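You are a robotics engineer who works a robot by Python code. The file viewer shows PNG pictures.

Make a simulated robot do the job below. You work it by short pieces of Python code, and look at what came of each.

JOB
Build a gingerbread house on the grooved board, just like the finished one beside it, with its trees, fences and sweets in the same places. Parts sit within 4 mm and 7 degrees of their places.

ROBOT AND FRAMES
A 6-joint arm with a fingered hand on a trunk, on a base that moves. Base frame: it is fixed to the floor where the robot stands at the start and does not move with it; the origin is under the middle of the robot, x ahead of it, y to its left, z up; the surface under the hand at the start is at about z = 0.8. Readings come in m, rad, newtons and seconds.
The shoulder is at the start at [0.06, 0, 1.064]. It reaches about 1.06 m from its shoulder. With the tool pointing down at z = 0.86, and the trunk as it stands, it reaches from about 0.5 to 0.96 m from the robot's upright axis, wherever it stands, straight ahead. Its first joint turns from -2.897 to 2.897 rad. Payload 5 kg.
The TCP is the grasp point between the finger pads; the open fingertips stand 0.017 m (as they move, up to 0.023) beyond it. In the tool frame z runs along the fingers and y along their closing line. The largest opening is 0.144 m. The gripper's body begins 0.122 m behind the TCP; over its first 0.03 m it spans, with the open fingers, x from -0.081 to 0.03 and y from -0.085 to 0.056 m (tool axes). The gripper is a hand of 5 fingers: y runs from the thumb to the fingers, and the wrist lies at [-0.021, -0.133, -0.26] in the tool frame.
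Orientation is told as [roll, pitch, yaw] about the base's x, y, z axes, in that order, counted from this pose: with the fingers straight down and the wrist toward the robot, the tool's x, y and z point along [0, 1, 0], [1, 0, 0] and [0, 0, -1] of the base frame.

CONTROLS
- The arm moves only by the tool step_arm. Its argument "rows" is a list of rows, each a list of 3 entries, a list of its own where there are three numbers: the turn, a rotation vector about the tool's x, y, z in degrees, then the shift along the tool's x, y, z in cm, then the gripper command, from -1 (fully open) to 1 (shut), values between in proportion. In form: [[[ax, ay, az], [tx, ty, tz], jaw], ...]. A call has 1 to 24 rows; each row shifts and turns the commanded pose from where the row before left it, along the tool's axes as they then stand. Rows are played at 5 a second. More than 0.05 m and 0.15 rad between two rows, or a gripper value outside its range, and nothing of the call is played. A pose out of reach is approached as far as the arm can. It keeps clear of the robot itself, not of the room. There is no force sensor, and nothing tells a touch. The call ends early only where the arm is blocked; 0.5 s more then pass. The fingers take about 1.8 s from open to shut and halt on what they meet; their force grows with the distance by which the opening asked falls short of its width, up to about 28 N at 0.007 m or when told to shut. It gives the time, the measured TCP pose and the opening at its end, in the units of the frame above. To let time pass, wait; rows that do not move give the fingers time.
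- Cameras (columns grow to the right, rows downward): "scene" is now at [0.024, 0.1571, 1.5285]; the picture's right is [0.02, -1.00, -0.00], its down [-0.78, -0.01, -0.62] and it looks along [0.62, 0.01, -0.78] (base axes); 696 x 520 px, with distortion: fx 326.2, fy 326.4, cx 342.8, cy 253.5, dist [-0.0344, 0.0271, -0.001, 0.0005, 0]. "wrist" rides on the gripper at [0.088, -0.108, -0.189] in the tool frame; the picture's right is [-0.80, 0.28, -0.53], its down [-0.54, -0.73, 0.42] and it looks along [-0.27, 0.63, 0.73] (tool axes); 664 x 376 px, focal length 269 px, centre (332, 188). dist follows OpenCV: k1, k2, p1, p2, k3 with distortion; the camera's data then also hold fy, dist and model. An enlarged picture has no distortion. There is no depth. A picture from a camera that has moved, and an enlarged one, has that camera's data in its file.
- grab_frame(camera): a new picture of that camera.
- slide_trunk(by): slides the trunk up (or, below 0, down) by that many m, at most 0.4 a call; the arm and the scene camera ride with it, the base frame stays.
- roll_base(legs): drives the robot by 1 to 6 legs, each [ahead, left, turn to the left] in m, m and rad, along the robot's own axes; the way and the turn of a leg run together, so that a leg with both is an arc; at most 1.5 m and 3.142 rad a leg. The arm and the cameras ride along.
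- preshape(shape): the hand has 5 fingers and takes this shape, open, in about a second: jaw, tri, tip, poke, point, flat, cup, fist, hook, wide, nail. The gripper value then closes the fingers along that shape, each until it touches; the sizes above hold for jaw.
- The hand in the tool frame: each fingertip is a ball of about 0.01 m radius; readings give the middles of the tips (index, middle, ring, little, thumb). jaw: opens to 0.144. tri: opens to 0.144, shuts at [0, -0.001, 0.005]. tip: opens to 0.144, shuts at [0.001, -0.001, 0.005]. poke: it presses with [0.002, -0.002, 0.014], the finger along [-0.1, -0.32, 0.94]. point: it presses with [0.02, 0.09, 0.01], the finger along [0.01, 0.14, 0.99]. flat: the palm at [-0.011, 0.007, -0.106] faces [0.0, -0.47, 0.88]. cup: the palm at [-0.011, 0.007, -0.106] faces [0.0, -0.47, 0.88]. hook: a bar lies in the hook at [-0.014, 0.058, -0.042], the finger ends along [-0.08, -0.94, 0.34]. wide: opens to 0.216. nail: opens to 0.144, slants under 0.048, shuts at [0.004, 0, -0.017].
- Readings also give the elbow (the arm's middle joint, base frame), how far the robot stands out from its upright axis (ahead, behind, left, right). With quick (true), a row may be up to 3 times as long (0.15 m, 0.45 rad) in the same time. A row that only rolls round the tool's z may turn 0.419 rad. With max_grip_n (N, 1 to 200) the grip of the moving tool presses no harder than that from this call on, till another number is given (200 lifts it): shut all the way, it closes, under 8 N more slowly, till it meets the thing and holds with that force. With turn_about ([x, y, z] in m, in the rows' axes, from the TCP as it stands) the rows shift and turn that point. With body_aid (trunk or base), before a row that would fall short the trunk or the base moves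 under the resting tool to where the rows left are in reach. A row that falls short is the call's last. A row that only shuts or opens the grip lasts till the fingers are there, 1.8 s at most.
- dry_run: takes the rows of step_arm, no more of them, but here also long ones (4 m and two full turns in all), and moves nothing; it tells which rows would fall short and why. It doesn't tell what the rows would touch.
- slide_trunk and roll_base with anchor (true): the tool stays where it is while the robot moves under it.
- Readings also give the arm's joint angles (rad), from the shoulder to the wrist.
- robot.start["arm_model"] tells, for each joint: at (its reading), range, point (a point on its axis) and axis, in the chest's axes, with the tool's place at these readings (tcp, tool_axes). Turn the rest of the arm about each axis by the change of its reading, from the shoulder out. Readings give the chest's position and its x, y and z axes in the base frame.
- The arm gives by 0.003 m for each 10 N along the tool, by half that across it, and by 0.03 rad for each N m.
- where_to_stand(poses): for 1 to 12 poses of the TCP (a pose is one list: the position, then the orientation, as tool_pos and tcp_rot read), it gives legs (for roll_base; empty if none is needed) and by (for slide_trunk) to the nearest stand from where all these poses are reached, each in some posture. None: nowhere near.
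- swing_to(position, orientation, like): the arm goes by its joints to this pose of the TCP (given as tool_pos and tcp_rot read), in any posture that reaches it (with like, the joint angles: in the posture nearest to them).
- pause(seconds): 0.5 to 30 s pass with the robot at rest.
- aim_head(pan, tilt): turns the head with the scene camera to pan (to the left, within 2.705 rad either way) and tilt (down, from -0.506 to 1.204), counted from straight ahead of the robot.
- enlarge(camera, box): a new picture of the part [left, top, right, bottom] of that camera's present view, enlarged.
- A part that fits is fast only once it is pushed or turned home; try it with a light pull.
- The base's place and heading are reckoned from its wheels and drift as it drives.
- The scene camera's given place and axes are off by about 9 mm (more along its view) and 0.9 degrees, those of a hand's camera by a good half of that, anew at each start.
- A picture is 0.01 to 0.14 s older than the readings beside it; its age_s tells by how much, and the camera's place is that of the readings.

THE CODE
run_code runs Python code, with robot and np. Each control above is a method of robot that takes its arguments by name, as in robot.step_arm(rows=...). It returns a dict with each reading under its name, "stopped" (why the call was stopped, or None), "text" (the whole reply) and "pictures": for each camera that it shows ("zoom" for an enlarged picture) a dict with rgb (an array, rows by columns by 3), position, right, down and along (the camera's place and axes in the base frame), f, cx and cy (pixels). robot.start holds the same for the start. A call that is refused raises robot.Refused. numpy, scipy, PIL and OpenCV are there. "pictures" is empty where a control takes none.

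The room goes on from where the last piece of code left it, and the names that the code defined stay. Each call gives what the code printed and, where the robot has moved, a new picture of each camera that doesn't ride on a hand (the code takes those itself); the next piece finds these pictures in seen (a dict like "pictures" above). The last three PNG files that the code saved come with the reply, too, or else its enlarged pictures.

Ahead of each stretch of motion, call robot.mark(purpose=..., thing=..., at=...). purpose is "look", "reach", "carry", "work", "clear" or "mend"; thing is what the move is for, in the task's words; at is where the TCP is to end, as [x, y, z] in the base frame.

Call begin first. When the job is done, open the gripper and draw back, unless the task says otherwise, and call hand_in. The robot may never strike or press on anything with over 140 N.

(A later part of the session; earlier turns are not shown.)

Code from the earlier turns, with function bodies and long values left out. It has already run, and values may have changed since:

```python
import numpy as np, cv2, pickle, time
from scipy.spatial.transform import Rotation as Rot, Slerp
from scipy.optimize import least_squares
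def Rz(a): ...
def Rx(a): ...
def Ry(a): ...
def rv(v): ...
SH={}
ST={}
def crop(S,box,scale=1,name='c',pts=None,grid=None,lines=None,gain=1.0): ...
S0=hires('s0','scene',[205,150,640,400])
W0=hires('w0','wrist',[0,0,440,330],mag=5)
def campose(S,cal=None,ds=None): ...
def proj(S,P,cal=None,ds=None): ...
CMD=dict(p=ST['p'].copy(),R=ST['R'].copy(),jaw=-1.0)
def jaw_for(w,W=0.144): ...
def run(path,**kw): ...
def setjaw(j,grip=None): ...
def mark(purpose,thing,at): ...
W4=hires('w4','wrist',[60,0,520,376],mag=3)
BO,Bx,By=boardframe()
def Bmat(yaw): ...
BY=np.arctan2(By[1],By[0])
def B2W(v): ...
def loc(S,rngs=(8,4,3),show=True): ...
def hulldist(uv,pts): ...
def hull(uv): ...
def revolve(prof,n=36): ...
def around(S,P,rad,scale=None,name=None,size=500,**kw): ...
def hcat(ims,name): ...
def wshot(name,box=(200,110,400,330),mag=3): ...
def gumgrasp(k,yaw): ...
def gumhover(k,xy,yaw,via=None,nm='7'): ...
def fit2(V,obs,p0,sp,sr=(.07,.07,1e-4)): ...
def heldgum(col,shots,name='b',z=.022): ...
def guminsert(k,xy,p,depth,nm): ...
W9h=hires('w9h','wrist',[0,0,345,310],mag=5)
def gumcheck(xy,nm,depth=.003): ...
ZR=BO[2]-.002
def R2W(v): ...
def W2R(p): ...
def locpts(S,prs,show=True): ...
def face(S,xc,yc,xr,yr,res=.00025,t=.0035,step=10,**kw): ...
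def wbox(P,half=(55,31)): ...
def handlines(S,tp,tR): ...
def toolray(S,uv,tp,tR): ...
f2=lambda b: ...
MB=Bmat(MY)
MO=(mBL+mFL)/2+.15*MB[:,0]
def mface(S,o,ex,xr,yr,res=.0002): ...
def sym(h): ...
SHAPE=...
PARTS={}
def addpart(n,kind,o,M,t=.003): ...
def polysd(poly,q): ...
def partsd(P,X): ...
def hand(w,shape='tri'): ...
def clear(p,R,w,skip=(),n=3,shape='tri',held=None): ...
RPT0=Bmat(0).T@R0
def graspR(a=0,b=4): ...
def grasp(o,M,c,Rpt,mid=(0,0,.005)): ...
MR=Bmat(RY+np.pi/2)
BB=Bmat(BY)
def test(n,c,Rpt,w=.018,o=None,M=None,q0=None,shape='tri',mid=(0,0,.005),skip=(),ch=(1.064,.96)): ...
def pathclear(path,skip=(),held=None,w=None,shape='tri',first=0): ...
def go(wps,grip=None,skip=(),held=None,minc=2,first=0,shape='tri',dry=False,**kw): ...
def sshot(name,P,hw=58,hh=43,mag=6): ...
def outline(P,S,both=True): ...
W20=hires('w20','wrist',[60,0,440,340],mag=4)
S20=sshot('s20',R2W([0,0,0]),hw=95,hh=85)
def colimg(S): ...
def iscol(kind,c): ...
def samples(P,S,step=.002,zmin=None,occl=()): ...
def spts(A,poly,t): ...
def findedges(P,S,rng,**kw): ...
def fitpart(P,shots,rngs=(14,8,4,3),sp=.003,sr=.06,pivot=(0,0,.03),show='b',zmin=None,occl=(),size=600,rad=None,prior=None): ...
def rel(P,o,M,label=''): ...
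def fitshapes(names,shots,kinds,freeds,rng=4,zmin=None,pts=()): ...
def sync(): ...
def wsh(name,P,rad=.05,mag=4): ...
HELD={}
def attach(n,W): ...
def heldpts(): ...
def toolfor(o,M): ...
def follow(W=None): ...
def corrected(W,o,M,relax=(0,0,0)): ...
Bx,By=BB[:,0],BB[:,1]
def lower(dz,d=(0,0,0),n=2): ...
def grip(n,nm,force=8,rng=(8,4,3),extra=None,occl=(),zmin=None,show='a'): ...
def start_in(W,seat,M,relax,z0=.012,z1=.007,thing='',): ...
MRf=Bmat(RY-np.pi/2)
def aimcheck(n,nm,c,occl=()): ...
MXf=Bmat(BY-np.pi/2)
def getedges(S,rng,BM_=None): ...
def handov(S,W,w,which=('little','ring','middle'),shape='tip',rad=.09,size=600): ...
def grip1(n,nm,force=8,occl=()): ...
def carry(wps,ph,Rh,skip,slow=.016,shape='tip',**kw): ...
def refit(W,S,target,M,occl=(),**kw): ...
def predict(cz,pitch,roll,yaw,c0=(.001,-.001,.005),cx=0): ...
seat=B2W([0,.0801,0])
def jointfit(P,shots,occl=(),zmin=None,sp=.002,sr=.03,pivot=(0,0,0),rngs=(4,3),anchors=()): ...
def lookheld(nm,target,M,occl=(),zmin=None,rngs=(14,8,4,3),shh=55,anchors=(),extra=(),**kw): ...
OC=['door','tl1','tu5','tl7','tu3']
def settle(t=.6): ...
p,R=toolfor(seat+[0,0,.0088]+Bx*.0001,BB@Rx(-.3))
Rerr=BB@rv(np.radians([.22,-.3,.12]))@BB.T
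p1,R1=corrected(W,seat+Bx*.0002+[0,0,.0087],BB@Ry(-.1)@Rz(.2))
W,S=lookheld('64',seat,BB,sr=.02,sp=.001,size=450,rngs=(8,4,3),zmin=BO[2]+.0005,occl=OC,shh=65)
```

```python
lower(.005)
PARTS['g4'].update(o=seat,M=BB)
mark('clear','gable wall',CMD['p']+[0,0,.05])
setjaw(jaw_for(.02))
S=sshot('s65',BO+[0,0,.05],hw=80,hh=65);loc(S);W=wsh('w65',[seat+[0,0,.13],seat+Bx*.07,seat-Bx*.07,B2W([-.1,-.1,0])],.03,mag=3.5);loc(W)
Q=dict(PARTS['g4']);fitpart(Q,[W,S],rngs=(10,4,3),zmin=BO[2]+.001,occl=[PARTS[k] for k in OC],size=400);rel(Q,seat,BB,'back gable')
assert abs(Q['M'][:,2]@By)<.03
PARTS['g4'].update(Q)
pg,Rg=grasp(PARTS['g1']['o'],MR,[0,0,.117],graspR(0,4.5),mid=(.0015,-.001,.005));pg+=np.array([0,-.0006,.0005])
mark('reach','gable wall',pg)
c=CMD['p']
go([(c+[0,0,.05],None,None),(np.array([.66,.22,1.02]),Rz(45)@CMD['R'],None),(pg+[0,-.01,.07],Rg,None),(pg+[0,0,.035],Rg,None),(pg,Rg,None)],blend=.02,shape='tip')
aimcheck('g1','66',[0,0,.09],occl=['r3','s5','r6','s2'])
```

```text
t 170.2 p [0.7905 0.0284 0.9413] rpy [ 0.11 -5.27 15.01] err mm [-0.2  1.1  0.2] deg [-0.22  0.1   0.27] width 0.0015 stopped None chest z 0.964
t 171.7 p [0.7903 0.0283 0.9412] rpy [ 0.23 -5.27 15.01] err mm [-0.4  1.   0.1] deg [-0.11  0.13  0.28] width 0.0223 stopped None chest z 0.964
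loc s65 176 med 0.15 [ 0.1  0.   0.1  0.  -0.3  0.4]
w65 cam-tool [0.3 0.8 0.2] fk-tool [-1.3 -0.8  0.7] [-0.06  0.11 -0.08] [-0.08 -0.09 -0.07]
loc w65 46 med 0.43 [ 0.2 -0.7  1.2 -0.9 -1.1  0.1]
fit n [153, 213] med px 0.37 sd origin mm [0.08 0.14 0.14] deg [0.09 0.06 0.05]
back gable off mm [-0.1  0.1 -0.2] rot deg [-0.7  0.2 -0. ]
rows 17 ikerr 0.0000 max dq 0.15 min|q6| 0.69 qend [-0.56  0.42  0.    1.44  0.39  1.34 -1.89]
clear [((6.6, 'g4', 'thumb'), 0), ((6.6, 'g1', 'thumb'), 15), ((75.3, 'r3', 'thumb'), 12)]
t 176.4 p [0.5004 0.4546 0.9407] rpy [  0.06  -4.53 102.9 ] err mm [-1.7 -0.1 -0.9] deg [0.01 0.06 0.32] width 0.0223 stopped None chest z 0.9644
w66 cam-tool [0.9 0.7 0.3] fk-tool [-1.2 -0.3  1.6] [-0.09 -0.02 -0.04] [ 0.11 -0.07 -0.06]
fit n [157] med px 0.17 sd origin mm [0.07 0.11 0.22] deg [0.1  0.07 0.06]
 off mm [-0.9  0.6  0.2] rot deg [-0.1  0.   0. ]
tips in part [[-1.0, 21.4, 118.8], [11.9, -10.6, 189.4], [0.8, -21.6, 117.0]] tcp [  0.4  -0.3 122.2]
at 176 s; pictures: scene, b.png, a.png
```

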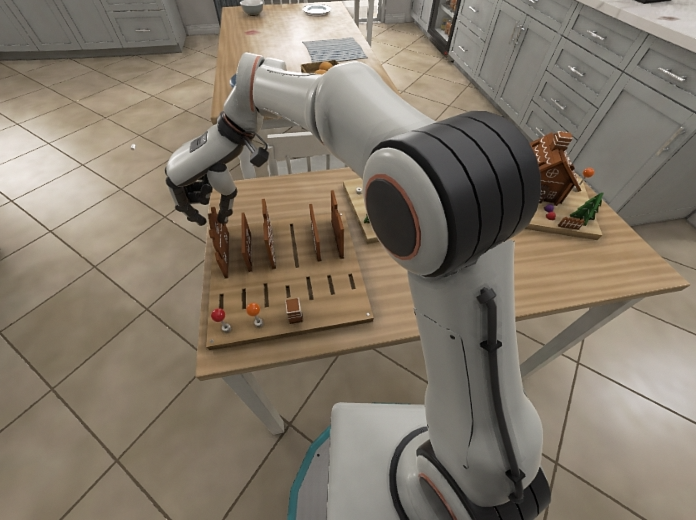

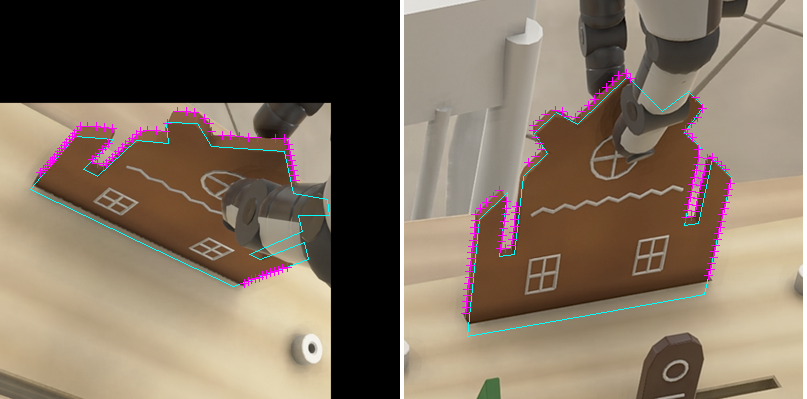

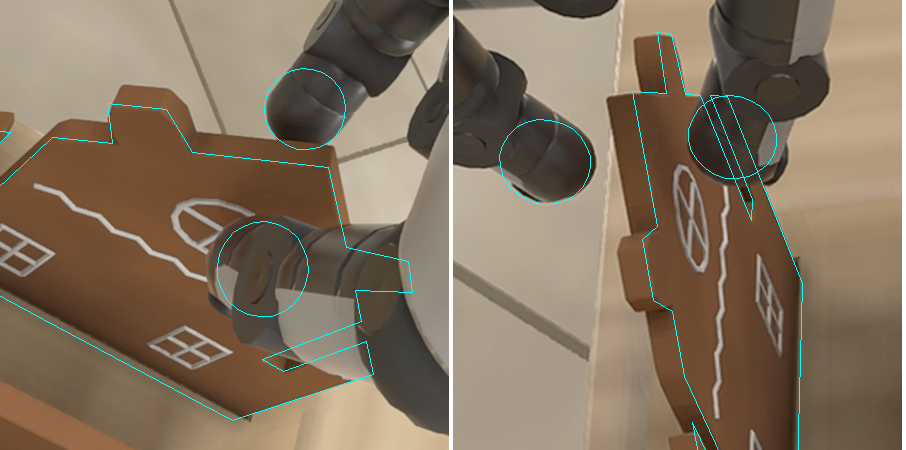

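```python
PARTS['g4'].update(o=B2W([0,.0801,0]),M=BB)
W=grip1('g1','67',force=12,occl=['r3','s5','r6','s2'])
predict(.1175,-5.2,0,2.5,c0=(.0008,-.001,.005))
seat=B2W([0,-.010,0]);Mt=BB@Ry(-1.5);ph,Rh=toolfor(seat+[0,0,.0165]+By*.004+Bx*.001,Mt);ph-=BB@[0,-.0005,.0007]
mark('carry','gable wall',ph-[0,0,.016])
c=CMD['p']
carry([(c+[0,0,.02],None,None),(c+[0,0,.135],None,None),(np.array([.61,.17,1.08]),Rz(-55)@CMD['R'],None),(ph+By*.008+[0,0,.105],Rh,None),(ph+By*.004+[0,0,.05],Rh,None)],ph,Rh,['g1'],blend=.02,vmax=.04,wmax=.125)
settle()
OC=['door','tl1','tu5','tl7','tu3','g4']
W,S=lookheld('68',seat,BB,sr=.04,sp=.0015,size=650,rngs=(14,8,4,3),occl=OC,shh=65)
```

```text
t 178.1 p [0.5009 0.4546 0.9407] rpy [  0.06  -4.41 102.9 ] err mm [-1.2 -0.1 -0.9] deg [-0.1   0.04  0.32] width 0.006 stopped None chest z 0.9644
[[0.0023, 0.0107, 0.0051], [-0.0126, -0.0048, -0.0763], [-0.0353, -0.0102, -0.0859], [-0.0513, -0.0102, -0.0951], [-0.0002, -0.0115, 0.0032]]
w67 cam-tool [0.9 0.8 0.3] fk-tool [-0.1 -0.8  1.8] [-0.    0.01 -0.06] [ 0.25 -0.09 -0.18]
fit n [160] med px 0.18 sd origin mm [0.07 0.12 0.19] deg [0.09 0.06 0.06]
moved in rack off mm [-0.8  0.2  0.4] rot deg [-0.5  0.1  0.4]
in tool [  1.2  -9.5 121.6] [-5.   0.1  0.2]
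rows 23 ikerr 0.0000 max dq 0.12 min|q6| 0.65 qend [ 0.1   0.18  0.    1.73  0.25  0.65 -0.81]
clear [((4.0, 'board', 'HELD'), 22), ((9.5, 'door', 'HELD'), 19), ((22.7, 'r6', 'HELD'), 12)]
t 183.4 p [0.7074 0.0059 0.9605] rpy [-1.49 -5.44 14.55] err mm [0.5 0.7 1.1] deg [-0.05 -0.2  -0.07] width 0.0058 stopped None chest z 0.9638
w68 cam-tool [1.1 0.6 0.6] fk-tool [ 0.  -1.1  0.6] [-0.11  0.15  0.12] [-0.02  0.   -0.02]
fit n [180, 178] med px 0.17 sd origin mm [0.05 0.06 0.1 ] deg [0.05 0.05 0.03]
joint [(180, 0.11), (76, 0.91), (178, 0.15), (157, 0.21)] sd [0.09 0.11 0.17] [0.08 0.07 0.05]
in tool [  1.5  -8.6 121.5] [-4.5  0.3  2.9]
true-cmd [0.7 0.9 1.8] [ 0.11 -0.17 -0.05]
part vs seat off mm [ 1.2  8.6 18.3] rot deg [ 0.9 -1.4  0.4]
at 184 s; pictures: scene, a.png, b.png
```

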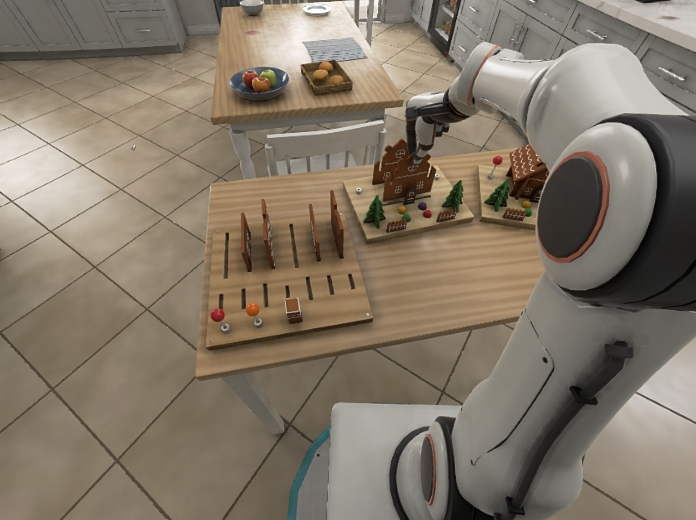

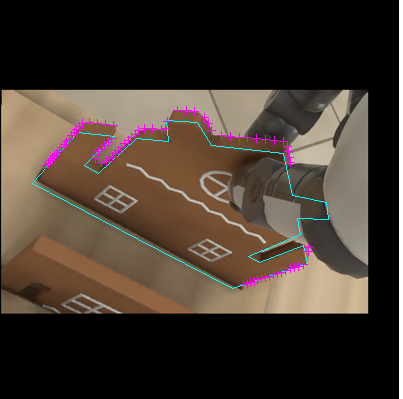

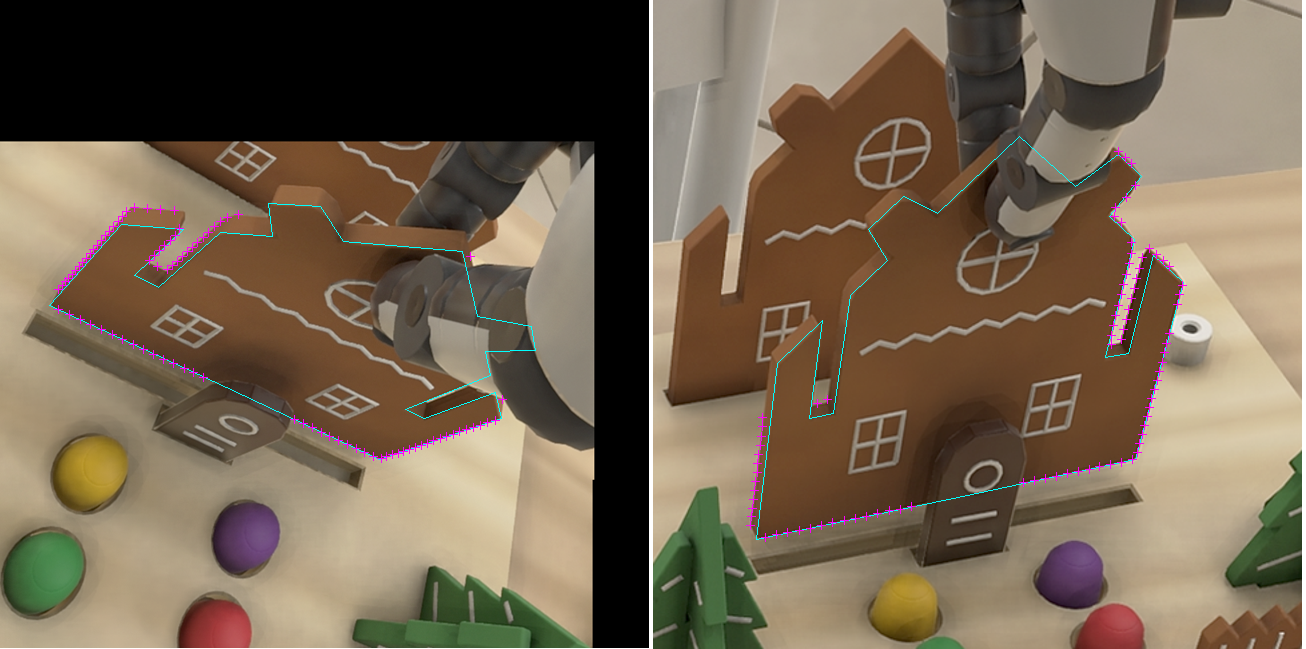

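```python
Mt=BB@Ry(-1.5)
p1,R1=corrected(W,seat+Bx*.0008+[0,0,.013],Mt,relax=Bx*.0004+By*.0003)
c=CMD['p'].copy();Rm=Rot.from_matrix([CMD['R'],R1]).mean().as_matrix()
run([((c+p1)/2+[0,0,.001],Rm,1.),(p1+[0,0,.001],R1,1.),(p1,R1,1.)]);settle()
W,S=lookheld('69',seat,BB,sr=.02,sp=.001,size=550,rngs=(8,4,3),occl=OC,shh=65)
def corners(P,seat,M=None):
    M=BB if M is None else M;poly=SHAPE[P['kind']];b=poly[poly[:,1]==poly[:,1].min()];x=b[:,0].max()
    print('corners',[((P['o']+P['M']@[s*x,0,b[0,1]]-seat)@M*1000-[s*x*1000,0,0]).round(1).tolist() for s in(-1,1)])
corners(PARTS['g1'],seat)
cam,ok,f,n=getedges(W,3);crop(W,[0,0,*W['rgb'].shape[1::-1]],1,'a',pts=f[ok],gain=1.3)
```

```text
t 184.8 p [0.6993 0.0045 0.9544] rpy [-1.55 -4.47 14.5 ] err mm [-1.3  0.8  0.3] deg [ 0.03 -0.04  0.25] width 0.0058 stopped None chest z 0.9638
w69 cam-tool [1.5 0.4 0.2] fk-tool [0.4 0.7 0.9] [0.04 0.17 0.05] [-0.05 -0.07 -0.03]
fit n [183, 184] med px 0.31 sd origin mm [0.06 0.06 0.11] deg [0.05 0.05 0.03]
joint [(184, 0.13), (46, 0.56), (184, 0.15), (140, 0.22)] sd [0.1  0.1  0.17] [0.07 0.07 0.06]
in tool [  1.6  -8.4 121.7] [-4.4  0.4  2.9]
true-cmd [-0.8 -0.2  1.5] [ 0.   -0.03  0.39]
part vs seat off mm [-0.7 -0.8 12.6] rot deg [-0.  -1.3  0.4]
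corners [[-0.5, -1.3, 1.0], [-0.5, -0.3, 4.2]]
at 185 s; pictures: scene, b.png, a.png
```

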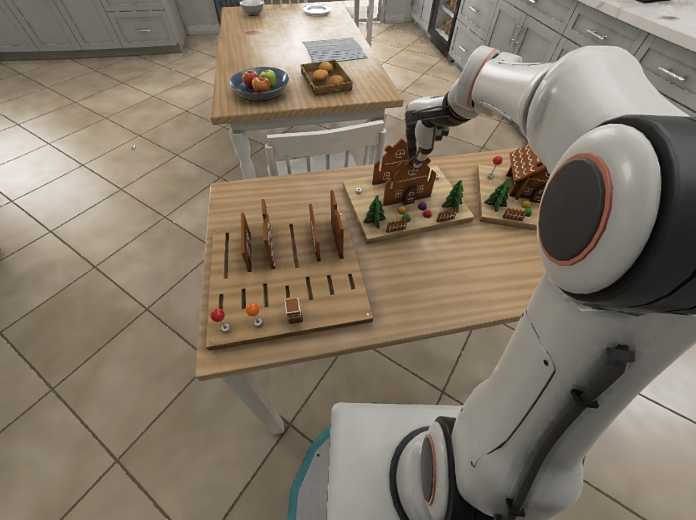

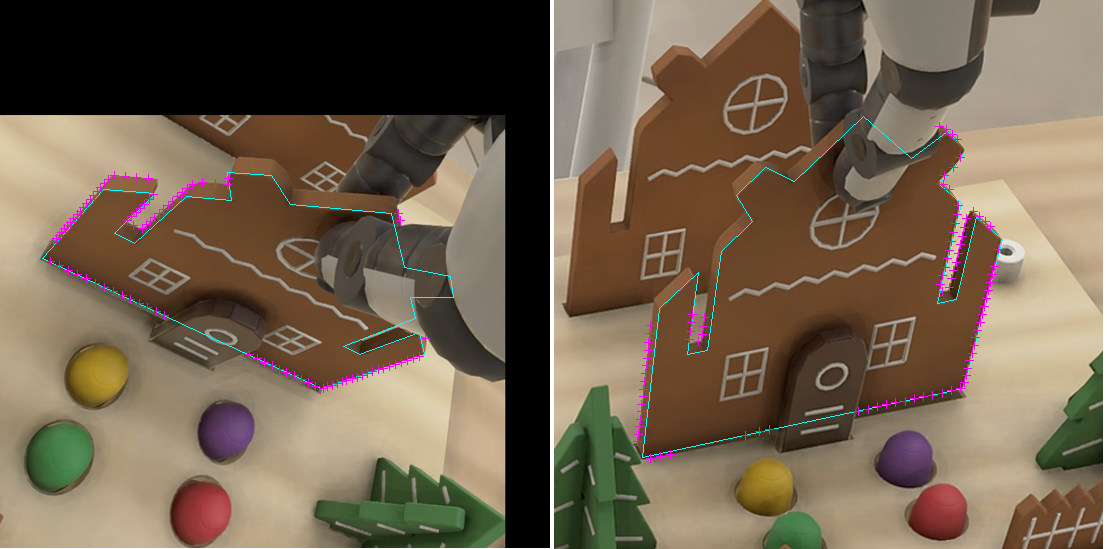

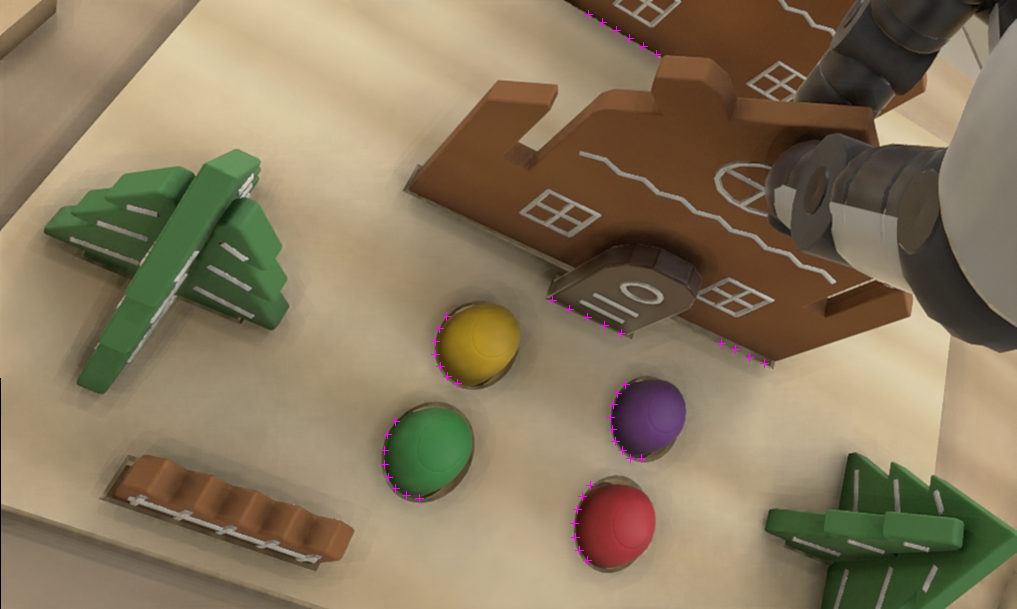

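```python
p1,R1=corrected(W,seat+Bx*.0003+[0,0,.0128],Mt,relax=-By*.0002)
mark('carry','gable wall',p1-[0,0,.013])
run([(p1,R1,1.),(p1,R1,1.),(p1-[0,0,.0017],R1,1.),(p1-[0,0,.0034],R1,1.)]);settle(.5)
W,S=lookheld('70',seat,BB,sr=.02,sp=.001,size=450,rngs=(8,4,3),occl=OC,shh=65,zmin=BO[2]+.0005);corners(PARTS['g1'],seat)
```

```text
t 186.5 p [0.701  0.0054 0.9522] rpy [-1.6  -4.35 14.15] err mm [-0.2  2.2  1.3] deg [0.13 0.16 0.3 ] width 0.0058 stopped None chest z 0.9638
w70 cam-tool [-0.1 -1.5 -0.8] fk-tool [ 0.1 -0.9 -0.2] [ 0.01  0.06 -0.08] [-0.06 -0.09 -0.05]
fit n [136, 153] med px 0.22 sd origin mm [0.07 0.12 0.14] deg [0.1  0.06 0.05]
joint [(136, 0.15), (61, 1.03), (153, 0.15), (136, 0.21)] sd [0.12 0.19 0.21] [0.15 0.09 0.07]
in tool [  1.5  -8.4 121.6] [-4.4  0.3  2.9]
true-cmd [-0.3  1.1  0.5] [-0.09  0.13  0.19]
part vs seat off mm [0.6 0.9 8.6] rot deg [-0.1 -1.4 -0.2]
corners [[0.8, 1.2, -3.1], [0.8, 0.7, 0.3]]
at 187 s; pictures: scene, b.png
```

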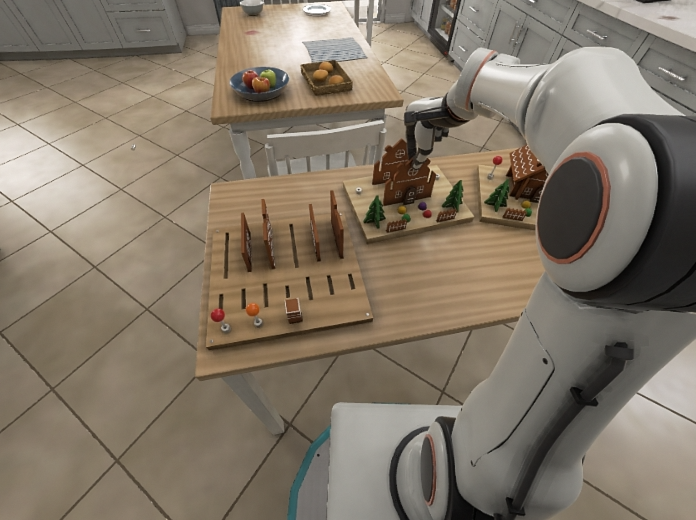

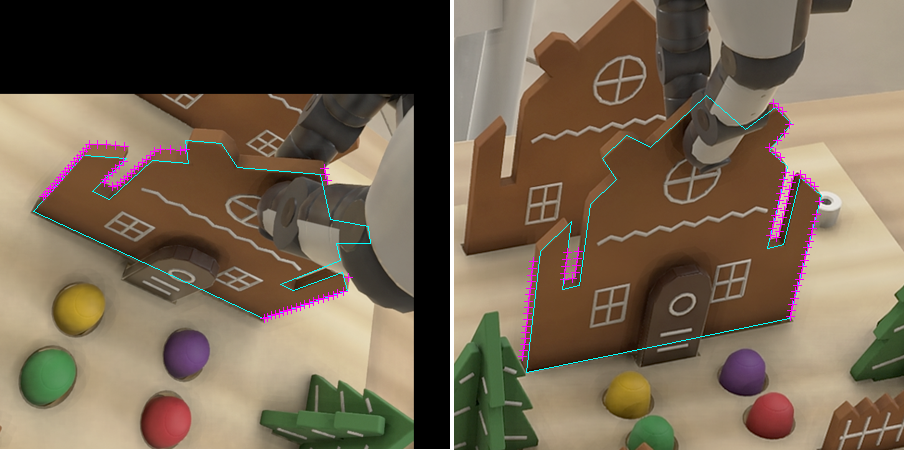

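```python
pa,Ra=corrected(W,seat-Bx*.0005+By*.0004+[0,0,.0086],BB@Ry(-1.4)@Rz(-.2))
pb,Rb=corrected(W,seat-Bx*.0003+By*.0004+[0,0,.0068],BB@Ry(-.5)@Rz(-.2))
pc,Rc=corrected(W,seat-Bx*.0001+By*.0004+[0,0,.0045],BB@Rz(-.2))
run([(pa,Ra,1.),(pa,Ra,1.),(pb,Rb,1.),(pc,Rc,1.)])
W,S=lookheld('71',seat,BB,sr=.02,sp=.001,size=450,rngs=(8,4,3),occl=OC,shh=65,zmin=BO[2]+.0005);corners(PARTS['g1'],seat)
```

```text
t 188.0 p [0.7002 0.0022 0.9484] rpy [-0.52 -4.53 13.98] err mm [-1.   1.4  1.6] deg [-0.14 -0.09  0.22] width 0.0058 stopped None chest z 0.9639
w71 cam-tool [ 0.1  0.8 -0.1] fk-tool [-0.3  0.5  1.1] [-0.06  0.04  0.03] [ 0.05 -0.18 -0.01]
fit n [135, 154] med px 0.55 sd origin mm [0.08 0.14 0.15] deg [0.11 0.07 0.06]
joint [(136, 0.15), (56, 1.13), (154, 0.12), (135, 0.18)] sd [0.13 0.2  0.22] [0.15 0.09 0.07]
in tool [  0.4  -7.9 121.6] [-4.2 -0.3  2.9]
true-cmd [-1.2 -0.1  2.8] [ 0.11 -0.24  0.24]
part vs seat off mm [1.  0.  6.8] rot deg [ 0.3 -1.  -0.2]
corners [[1.1, 0.3, -4.4], [1.1, -0.1, -2.0]]
at 188 s; pictures: scene, b.png
```

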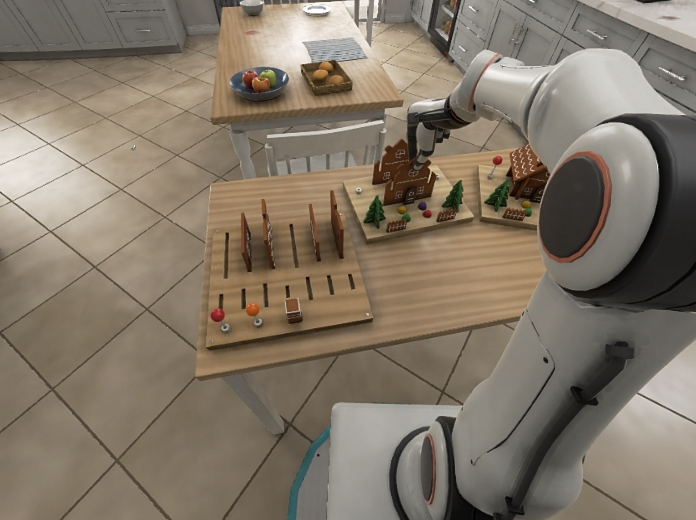

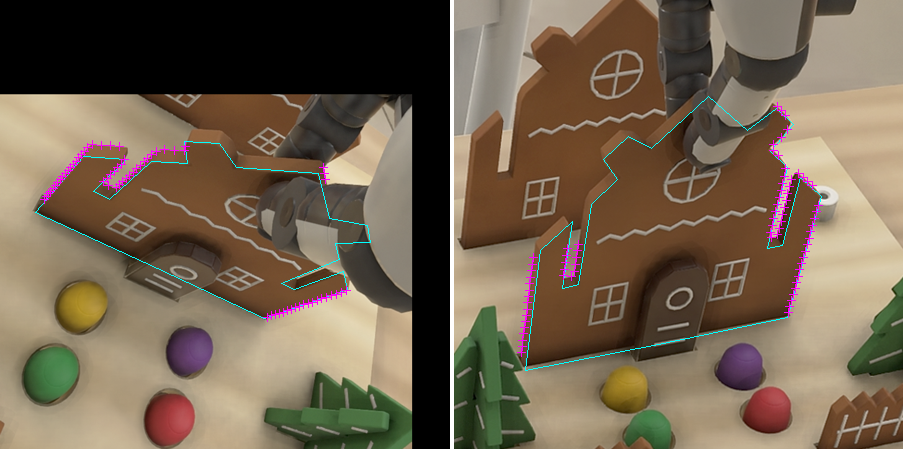

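```python
c=CMD['p'].copy();R=CMD['R'];d=-Bx*.0007
mark('mend','gable wall',c+d)
run([(c+d*.5+[0,0,.0028],R,1.),(c+d+[0,0,.0032],R,1.),(c+d+[0,0,.0025],R,1.),(c+d+[0,0,.001],R,1.),(c+d-[0,0,.0005],R,1.)])
W,S=lookheld('72',seat,BB,sr=.02,sp=.001,size=450,rngs=(8,4,3),occl=OC,shh=65,zmin=BO[2]+.0005);corners(PARTS['g1'],seat)
```

```text
t 189.3 p [0.6987 0.003  0.9467] rpy [-0.52 -4.41 13.98] err mm [-2.3  1.5  0.4] deg [-0.16  0.03  0.22] width 0.0058 stopped None chest z 0.9638
w72 cam-tool [ 1.8 -0.7  1.1] fk-tool [ 1.6 -0.8  0.4] [-0.12 -0.01  0.15] [-0.01 -0.2  -0.01]
fit n [132, 154] med px 0.16 sd origin mm [0.07 0.13 0.14] deg [0.1  0.06 0.05]
joint [(133, 0.15), (49, 0.96), (154, 0.12), (134, 0.18)] sd [0.13 0.19 0.21] [0.15 0.09 0.07]
in tool [  1.6  -7.5 122.1] [-4.   0.4  2.8]
true-cmd [ 0.1 -0.6  1.4] [ 0.   -0.27  0.23]
part vs seat off mm [ 0.5 -0.2  4.4] rot deg [ 0.4 -0.4 -0.3]
corners [[0.6, 0.2, -6.0], [0.6, -0.5, -5.1]]
at 189 s; pictures: scene, b.png
```

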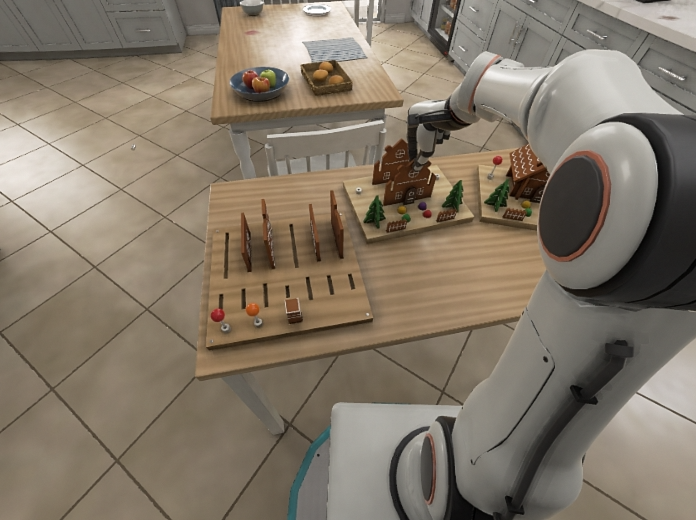

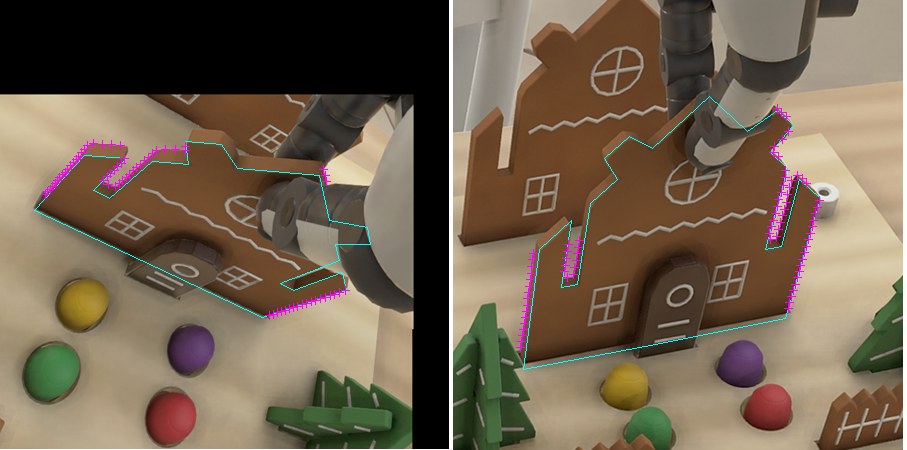

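```python
lower(.005,d=-Bx*.0002)
PARTS['g1'].update(o=seat,M=BB)
mark('clear','gable wall',CMD['p']+[0,0,.05])
setjaw(jaw_for(.02))
S=sshot('s73',BO+[0,0,.05],hw=80,hh=65);loc(S);W=wsh('w73',[seat+[0,0,.13],seat+Bx*.07,seat-Bx*.07,B2W([-.1,-.1,0]),B2W([-.07,.08,.1])],.03,mag=3.5);loc(W)
for n,oc in(('g1',OC),('g4',OC[:-1]+['g1'])):
    Q=dict(PARTS[n]);fitpart(Q,[W,S],rngs=(8,4,3),zmin=BO[2]+.001,occl=[PARTS[k] for k in oc],size=400,show=None);jointfit(Q,[W,S],zmin=BO[2]+.001,occl=[PARTS[k] for k in oc]);rel(Q,PARTS[n]['o'],BB,n)
MX=Bmat(BY+np.pi/2)
for n in('s2','s5'):
    for M,bs in((MR,(4,0,-3)),(MRf,(4,8))):
        for b in bs: print(b,end=' ');test(n,[0,0,.071],graspR(0,b),M=M,shape='tip',ch=(.964,),w=.018)
for a in(0,8):
    test('s2',[0,0,.071],graspR(a,4.5),o=B2W([-.052,.035,0]),M=MX,shape='tip',ch=(.964,1.02))
    test('s2',[0,0,.071],graspR(a,4.5),o=B2W([-.052,.035,.085]),M=MX,shape='tip',ch=(.964,1.02))
    test('s2',[0,0,.071],graspR(a,4.5),o=B2W([-.052,.035,0]),M=MXf,shape='tip',ch=(.964,))
    test('s2',[0,0,.071],graspR(a,4.5),o=B2W([.052,.035,0]),M=MXf,shape='tip',ch=(.964,))
```

```text
t 190.0 p [0.7011 0.0022 0.9422] rpy [-0.63 -4.53 13.98] err mm [0.1 0.5 0.9] deg [-0.25 -0.11  0.22] width 0.0058 stopped None chest z 0.9638
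t 191.5 p [0.701  0.0022 0.9412] rpy [-0.52 -4.41 13.98] err mm [ 0.   0.5 -0.1] deg [-0.16  0.03  0.22] width 0.023 stopped None chest z 0.9638
loc s73 139 med 0.13 [-0.   0.1  0.1  0.1 -0.4  0.4]
w73 cam-tool [ 0.2 -0.2 -0.3] fk-tool [-0.2  1.1  0.2] [-0.11  0.1   0.02] [ 0.01 -0.19  0.04]
loc w73 62 med 0.59 [ 0.6 -0.7  0.1 -0.8 -0.5 -0.6]
fit n [126, 144] med px 0.24 sd origin mm [0.08 0.13 0.15] deg [0.1  0.06 0.05]
joint [(125, 0.14), (62, 0.8), (144, 0.17), (139, 0.19)] sd [0.14 0.21 0.24] [0.16 0.1  0.07]
g1 off mm [-0.1  0.5 -0.4] rot deg [-0.8  0.1 -0.2]
fit n [137, 138] med px 0.16 sd origin mm [0.09 0.2  0.18] deg [0.15 0.07 0.08]
joint [(136, 0.12), (62, 0.8), (138, 0.15), (139, 0.18)] sd [0.16 0.28 0.32] [0.2  0.1  0.13]
g4 off mm [ 0.2  0.6 -0.3] rot deg [-0.1  0.1  0.1]
4 s2  [-0.47  0.42  1.58  0.44  1.28 -2.05] e0.000 [(-1.8, 'r3', 'thumb'), (49.6, 'rack', 'thumb'), (67.6, 'table', 'thumb')]
0 s2  [-0.5   0.42  1.55  0.36  1.28 -1.96] e0.000 [(1.2, 'r3', 'thumb'), (50.0, 'rack', 'index'), (68.0, 'table', 'index')]
-3 s2  [-0.53  0.43  1.53  0.29  1.28 -1.9 ] e0.000 [(3.3, 'r3', 'thumb'), (49.0, 'rack', 'index'), (67.0, 'table', 'index')]
4 s2  [-0.94  0.74  1.08 -1.35  2.27  1.47] e0.000 [(5.6, 'r3', 'index'), (49.6, 'rack', 'thumb'), (67.6, 'table', 'thumb')]
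8 s2  [-0.96  0.79  1.02 -1.47  2.38  1.4 ] e0.000 [(9.2, 'r3', 'index'), (48.2, 'rack', 'thumb'), (66.2, 'table', 'thumb')]
4 s5  [-0.18  0.37  1.65  0.33  1.49 -2.34] e0.000 [(-1.8, 'r6', 'thumb'), (49.6, 'rack', 'thumb'), (56.1, 'r3', 'index')]
0 s5  [-0.22  0.36  1.64  0.27  1.46 -2.27] e0.000 [(1.2, 'r6', 'thumb'), (50.0, 'rack', 'index'), (52.3, 'r3', 'index')]
-3 s5  [-0.24  0.36  1.63  0.22  1.44 -2.21] e0.000 [(3.3, 'r6', 'thumb'), (49.0, 'rack', 'index'), (49.5, 'r3', 'index')]
4 s5  [-0.73  0.45  1.53 -1.22  1.89  1.61] e0.000 [(5.6, 'r6', 'index'), (45.4, 'r3', 'thumb'), (49.6, 'rack', 'thumb')]
8 s5  [-0.75  0.49  1.51 -1.3   1.96  1.6 ] e0.000 [(9.2, 'r6', 'index'), (40.0, 'r3', 'thumb'), (48.2, 'rack', 'thumb')]
s2  [ 0.1   1.08  0.46 -0.19  2.35 -2.73] e0.000 [ 0.1   1.06  0.63 -0.08  2.15 -2.7 ] e0.000 [(8.6, 'g4', 'ring'), (18.1, 'g1', 'thumb'), (49.4, 'door', 'thumb')]
s2  [ 0.11  1.11  0.21 -0.37  2.66 -2.82] e0.014 [ 0.1   1.18  0.21 -0.33  2.59 -2.81] e0.001 [(42.7, 'g1', 'thumb'), (42.8, 'g4', 'thumb'), (106.4, 'door', 'thumb')]
s2  [-0.33  0.62  1.26 -1.23  1.63  1.31] e0.000 [(-1.6, 'g1', 'ring'), (23.0, 'g4', 'index'), (52.0, 'door', 'index')]
s2  [-0.17  0.63  1.23 -1.2   1.51  1.23] e0.000 [(8.6, 'g1', 'ring'), (18.2, 'g4', 'thumb'), (49.4, 'door', 'thumb')]
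s2  [ 0.12  0.86  0.85  0.05  2.   -2.72] e0.000 [ 0.12  0.89  0.94  0.11  1.87 -2.73] e0.000 [(7.3, 'g1', 'thumb'), (16.5, 'g4', 'ring'), (48.8, 'door', 'thumb')]
s2  [ 0.12  0.9   0.58 -0.09  2.28 -2.73] e0.000 [ 0.12  0.86  0.78  0.01  2.08 -2.72] e0.000 [(42.6, 'g1', 'thumb'), (42.9, 'g4', 'thumb'), (106.3, 'door', 'thumb')]
s2  [-0.33  0.74  1.05 -1.31  1.86  1.06] e0.000 [(6.6, 'g1', 'ring'), (15.0, 'g4', 'index'), (51.9, 'door', 'index')]
s2  [-0.17  0.76  1.02 -1.28  1.74  1.  ] e0.000 [(7.4, 'g4', 'thumb'), (16.4, 'g1', 'ring'), (49.6, 'door', 'thumb')]
at 191 s; pictures: scene, 853_zoom.png, 854_zoom.png, 855_zoom.png
```

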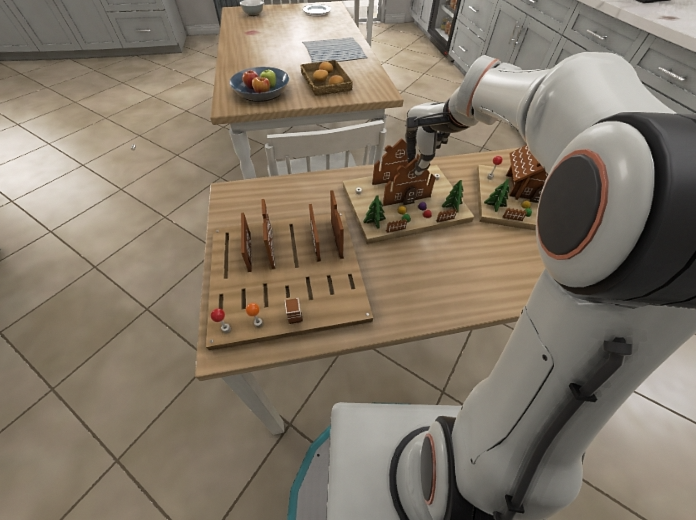

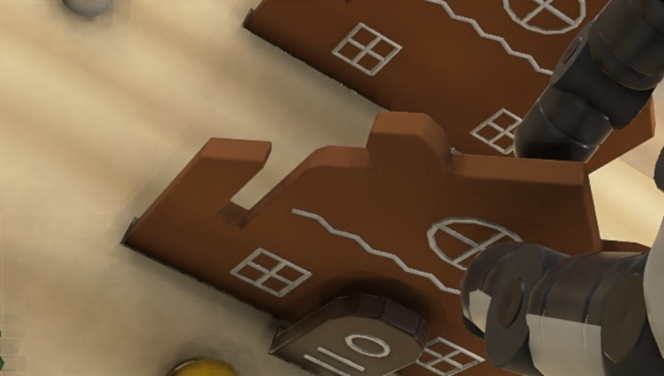

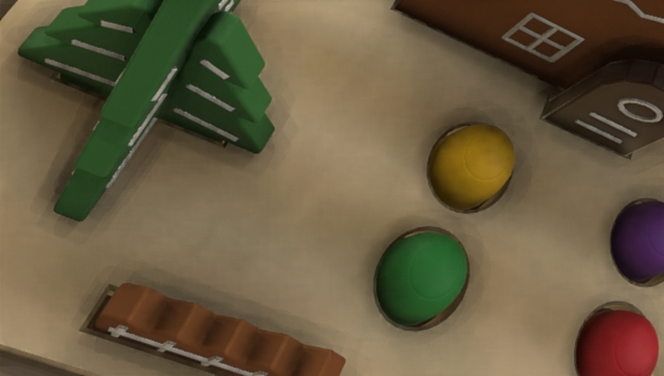

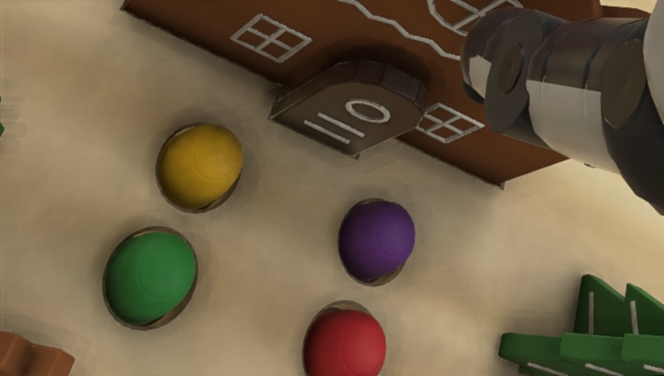

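```python
lib13=r'''
def win(x0,x1,z0,z1):
    xm,zm=(x0+x1)/2,(z0+z1)/2;L=[]
    for x in(x0,xm,x1): L+=[(x,z0,x,zm),(x,zm,x,z1)]
    for z in(z0,zm,z1): L+=[(x0,z,xm,z),(xm,z,x1,z)]
    return L
def scallops(z0,A,dz):
    L=[]
    for r in range(5):
        xs=np.arange(-60,60.1,4) if r!=1 else np.arange(-36,36.1,4);zs=z0-dz*r-A*np.abs(np.sin(np.pi*(xs+60)/24))
        L+=[(xs[i],zs[i],xs[i+1],zs[i+1]) for i in range(len(xs)-1)]
    return L
def mkice(kind,v):
    if kind=='side': return win(-v[1],-v[0],v[2],v[3])+win(v[0],v[1],v[2],v[3])
    if kind=='gable': return win(-v[1],-v[0],v[2],v[3])+win(v[0],v[1],v[2],v[3])+[(-12,v[4],0,v[4]),(0,v[4],12,v[4]),(0,v[4]-12,0,v[4]),(0,v[4],0,v[4]+12)]
    if kind=='roof': return scallops(*v[:3])
    return []
ICEV=dict(side=np.array([8,30,26,54.]),gable=np.array([23,39,13,35,91.]),roof=np.array([89,7,18.7]));ICEH=[.0004]
def icepts(kind,v,side,t,h):
    X=[];T=[]
    for x0,z0,x1,z1 in mkice(kind,v):
        a,b=np.array([x0,0,z0])/1000,np.array([x1,0,z1])/1000
        for s in([.5] if kind=='roof' else [.35,.5,.65]): X.append(a+(b-a)*s+[0,side*(t+h),0]);T.append((b-a)/np.linalg.norm(b-a))
    return np.array(X).reshape(-1,3),np.array(T).reshape(-1,3)
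def hidden(Xw,cw,occl,m=.001):
    u=cw-Xw;u/=np.linalg.norm(u,axis=1)[:,None];hid=np.zeros(len(Xw),bool)
    for Q in occl:
        q0=(Xw-Q['o'])@Q['M'];dq=u@Q['M']
        for y in(-Q['t'],0,Q['t']):
            tt=(y-q0[:,1])/np.where(np.abs(dq[:,1])<1e-6,1e-6,dq[:,1]);q=q0+dq*tt[:,None];hid|=(tt>0)&(polysd(SHAPE[Q['kind']],q[:,[0,2]])<m)
    return hid
def findice(P,S,rng,zmin=None,occl=(),idx=False):
    E=(np.zeros((0,3)),np.zeros((0,2)),np.zeros((0,2)))
    if P['kind'] not in ICEV: return E
    cw=campose(S)[0];cam=(cw-P['o'])@P['M'];side=np.sign(cam[1])
    if abs(cam[1])<.22*np.linalg.norm(cam-[0,0,.05]) or (P['kind']=='roof' and side>0): return E
    X,T=icepts(P['kind'],ICEV[P['kind']],side,P['t'],ICEH[0]);Xw=P['o']+X@P['M'].T;uv=proj(S,Xw)
    t=proj(S,Xw+T@P['M'].T*.001)-uv;t/=np.linalg.norm(t,axis=1)[:,None];n=np.stack([-t[:,1],t[:,0]],1)
    wpx=.001*S['f']/np.linalg.norm(cw-Xw,axis=1).mean();rng=min(rng,2.5*wpx);L=rng+2.2*wpx;ss=np.arange(-L,L+.01,.25)
    Q=(uv[:,None,:]+ss[None,:,None]*n[:,None,:]-.5).astype(np.float32);col=np.exp(cv2.remap(colimg(S),Q[...,0],Q[...,1],cv2.INTER_LINEAR))-12
    wh=col[...,2]/(col[...,0]+5);ok=np.zeros(len(X),bool);f=uv.copy();h,w=S['rgb'].shape[:2]
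    for i in range(len(X)):
        j=np.argmax(col[i,:,2]-1000*(np.abs(ss)>rng+.3*wpx));lo=np.percentile(wh[i],15);th=(wh[i,j]+lo)/2
        if wh[i,j]<.68 or lo>.58: continue
        a=j;b=j
        while a>0 and wh[i,a]>th: a-=1
        while b<len(ss)-1 and wh[i,b]>th: b+=1
        if a==0 or b==len(ss)-1 or not(.7*wpx<ss[b]-ss[a]<3.6*wpx): continue
        ok[i]=True;f[i]=uv[i]+n[i]*(ss[a]+ss[b])/2
    ok&=~hidden(Xw,cw,occl,.002)&(uv[:,0]>12)&(uv[:,0]<w-12)&(uv[:,1]>12)&(uv[:,1]<h-12)
    if zmin is not None: ok&=Xw[:,2]>zmin+.002
    if idx: return ok,f[ok],n[ok],side
    return X[ok],f[ok],n[ok]
if 'findedges0' not in globals(): findedges0,spts0=findedges,spts
def spts(A,poly,t): return A if A.shape[1]==3 else spts0(A,poly,t)
def findedges(P,S,rng,**kw):
    A,f,n=findedges0(P,S,rng,**kw);X=spts0(A,SHAPE[P['kind']],P['t']) if len(A) else np.zeros((0,3))
    Xi,fi,ni=findice(P,S,rng,zmin=kw.get('zmin'),occl=kw.get('occl',()))
    return np.vstack([X,Xi]),np.vstack([f,fi]),np.vstack([n,ni])
'''
open('lib13.py','w').write(lib13);exec(lib13)
rk=lambda k,x,z: dict(kind=k,o=R2W([x,.07,z]),M=MR,t=.003)
RK=dict(g1=rk('gable',-.135,0),s2=rk('side',-.081,-.01),r3=rk('roof',-.027,-.01),g4=rk('gable',.027,0),s5=rk('side',.081,-.01),r6=rk('roof',.135,-.01))
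mg=dict(kind='gable',o=MO+MB@[0,-.01,0],M=MB,t=.003)
cases=[(RK[n],W9h,[v for k,v in RK.items() if k!=n],ZR) for n in('g4','s5','r6','g1')]+[(RK[n],s,[v for k,v in RK.items() if k!=n],ZR) for n in('g1',) for s in(S0,S20)]+[(RK['r6'],s,[],ZR) for s in(W0,W4,W20)]
cases+=[(dict(kind='gable',o=B2W([0,y,0]),M=BB,t=.003),s,[PARTS['door']]+([PARTS['g1']] if y>0 else []),BO[2]) for y in(-.01,.0801) for s in(SH['s73'],SH['w73'])]
for it in range(2):
    D=[(P,S,findice(P,S,8 if it==0 else 4,zmin=z,occl=oc,idx=True)) for P,S,oc,z in cases];D=[d for d in D if len(d[2])==4 and d[2][0].sum()>0]
    def res(x,parts=False):
        V=dict(side=x[:4],gable=x[4:9],roof=x[9:12]);r=[((proj(S,P['o']+icepts(P['kind'],V[P['kind']],sd_,.003,x[12]/1000)[0][ok]@P['M'].T)-f)*n).sum(1) for P,S,(ok,f,n,sd_) in D]
        return r if parts else np.concatenate(r+[[(x[12]-.4)/.1]])
    o=least_squares(res,np.r_[ICEV['side'],ICEV['gable'],ICEV['roof'],.4],loss='soft_l1');x=o.x
    ICEV.update(side=x[:4],gable=x[4:9],roof=x[9:12]);ICEH[0]=x[12]/1000
print(x.round(2),[(P['kind'],S['name'],len(r),round(float(np.median(np.abs(r))),2)) for (P,S,_),r in zip(D,res(x,True))])
crop(W9h,[100,100,1650,1350],.6,'a',pts=np.vstack([d[2][1] for d in D if d[1] is W9h]))
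```

```text
[ 7.99 30.03 26.35 54.36 23.06 39.   13.51 35.54 92.58 90.25  8.31 18.64  0.39] [('gable', 'w9h', 84, 0.25), ('side', 'w9h', 72, 0.46), ('roof', 'w9h', 118, 0.85), ('gable', 'w9h', 12, 0.13), ('gable', 's20', 68, 1.81), ('roof', 'w0', 1, 2.58), ('roof', 'w4', 57, 0.77), ('roof', 'w20', 61, 0.69), ('gable', 's73', 69, 0.35), ('gable', 'w73', 70, 1.2), ('gable', 's73', 42, 0.28), ('gable', 'w73', 73, 0.24)]
at 191 s; pictures: a.png
```

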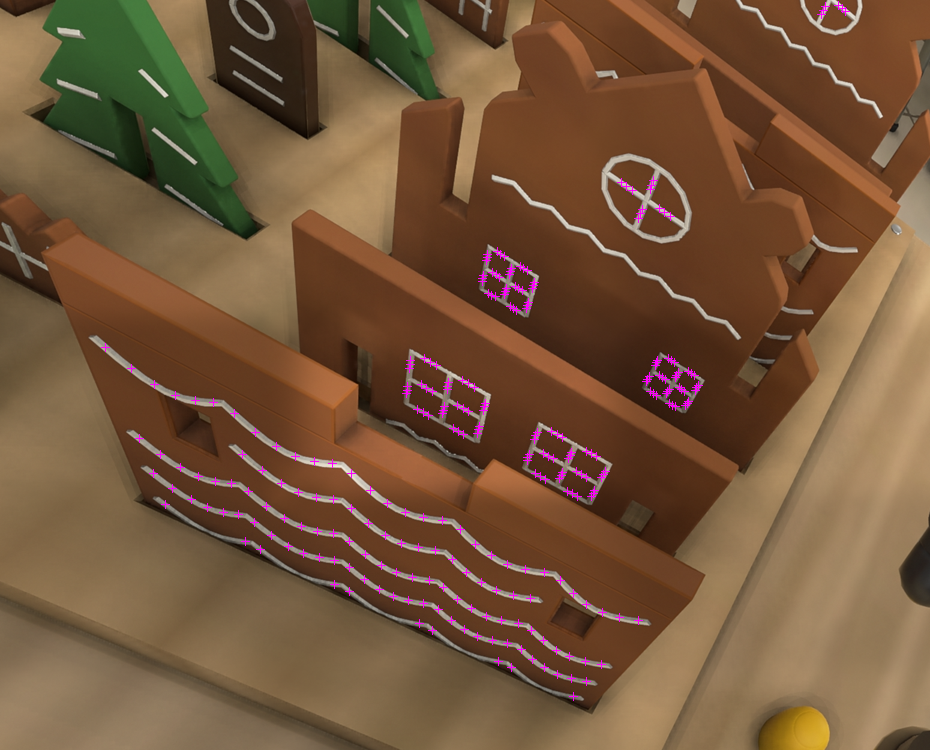

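```python
for it in range(2):
    D=[(P,S,findice(P,S,5,zmin=z,occl=oc,idx=True)) for P,S,oc,z in cases];D=[d for d in D if len(d[2])==4 and d[2][0].sum()>3]
    def res(x,parts=False):
        V=dict(side=x[:4],gable=x[4:9],roof=x[9:12]);r=[((proj(S,P['o']+icepts(P['kind'],V[P['kind']],sd_,.003,x[12]/1000)[0][ok]@P['M'].T)-f)*n).sum(1) for P,S,(ok,f,n,sd_) in D]
        return r if parts else np.concatenate(r)
    o=least_squares(res,np.r_[ICEV['side'],ICEV['gable'],ICEV['roof'],.7],loss='soft_l1');x=o.x
print(x.round(2),[(P['kind'],S['name'],len(r),round(float(np.median(np.abs(r))),2)) for (P,S,_),r in zip(D,res(x,True))])
ICEV.update(side=x[:4],gable=x[4:9],roof=x[9:12]);ICEH[0]=x[12]/1000
PARTS['s5']['M']=MRf;PARTS['s2']['M']=MRf
pg,Rg=grasp(PARTS['s5']['o'],MRf,[0,0,.0715],graspR(3,7),mid=(.001,-.0005,.005));pg+=np.array([.0005,0,0])
c=CMD['p']
wp=[(c+[0,0,.05],None,None),(np.array([.63,.13,1.03]),Rz(-45)@CMD['R'],jaw_for(.017)),(pg+[0,.005,.11],Rg,None),(pg+[0,.003,.045],Rg,None),(pg,Rg,None)]
path=go(wp,blend=.02,shape='tip',dry=True)
```

```text
[ 8.   30.04 26.37 54.38 23.08 39.   13.53 35.55 92.59 90.26  8.29 18.65  0.4 ] [('gable', 'w9h', 84, 0.25), ('side', 'w9h', 72, 0.47), ('roof', 'w9h', 118, 0.8), ('gable', 'w9h', 12, 0.19), ('gable', 's20', 69, 2.0), ('roof', 'w4', 57, 0.71), ('roof', 'w20', 61, 0.76), ('gable', 's73', 70, 0.38), ('gable', 'w73', 70, 1.25), ('gable', 's73', 41, 0.3), ('gable', 'w73', 73, 0.26)]
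rows 17 ikerr 0.0000 max dq 0.38 min|q6| 0.63 qend [-0.74  0.51  0.    1.47 -1.29  2.    1.52]
clear [((4.9, 's5', 'thumb'), 16), ((5.7, 'g1', 'index'), 0), ((26.7, 'r6', 'index'), 14)]
at 191 s; pictures: none, as the robot has not moved
```

```python
mark('reach','side wall',pg)
run(path);settle(.5)
aimcheck('s5','74',[0,0,.06],occl=['r3','r6','s2'])
print(clear(ST['p'],ST['R'],ST['width'],skip=['s5'],shape='tip'))
```

```text
t 196.0 p [0.5459 0.2435 0.8858] rpy [ -3.09  -6.99 -77.18] err mm [-1.7 -0.1  0.2] deg [-0.01  0.09  0.23] width 0.0174 stopped None chest z 0.9656
w74 cam-tool [-0.7  0.1 -0.6] fk-tool [-0.6 -0.8  2.6] [ 0.06 -0.01  0.13] [ 0.05 -0.08  0.13]
fit n [91] med px 0.13 sd origin mm [0.12 0.18 0.3 ] deg [0.14 0.11 0.11]
 off mm [-0.3 -0.5  0.3] rot deg [-0.   0.  -0.1]
tips in part [[1.4, 19.9, 74.8], [11.1, -12.7, 142.1], [3.0, -18.2, 69.5]] tcp [ 2.7  0.2 77.2]
[(8.3, 'r6', 'index'), (41.7, 'r3', 'thumb'), (49.4, 'rack', 'thumb')]
at 197 s; pictures: scene, a.png
```

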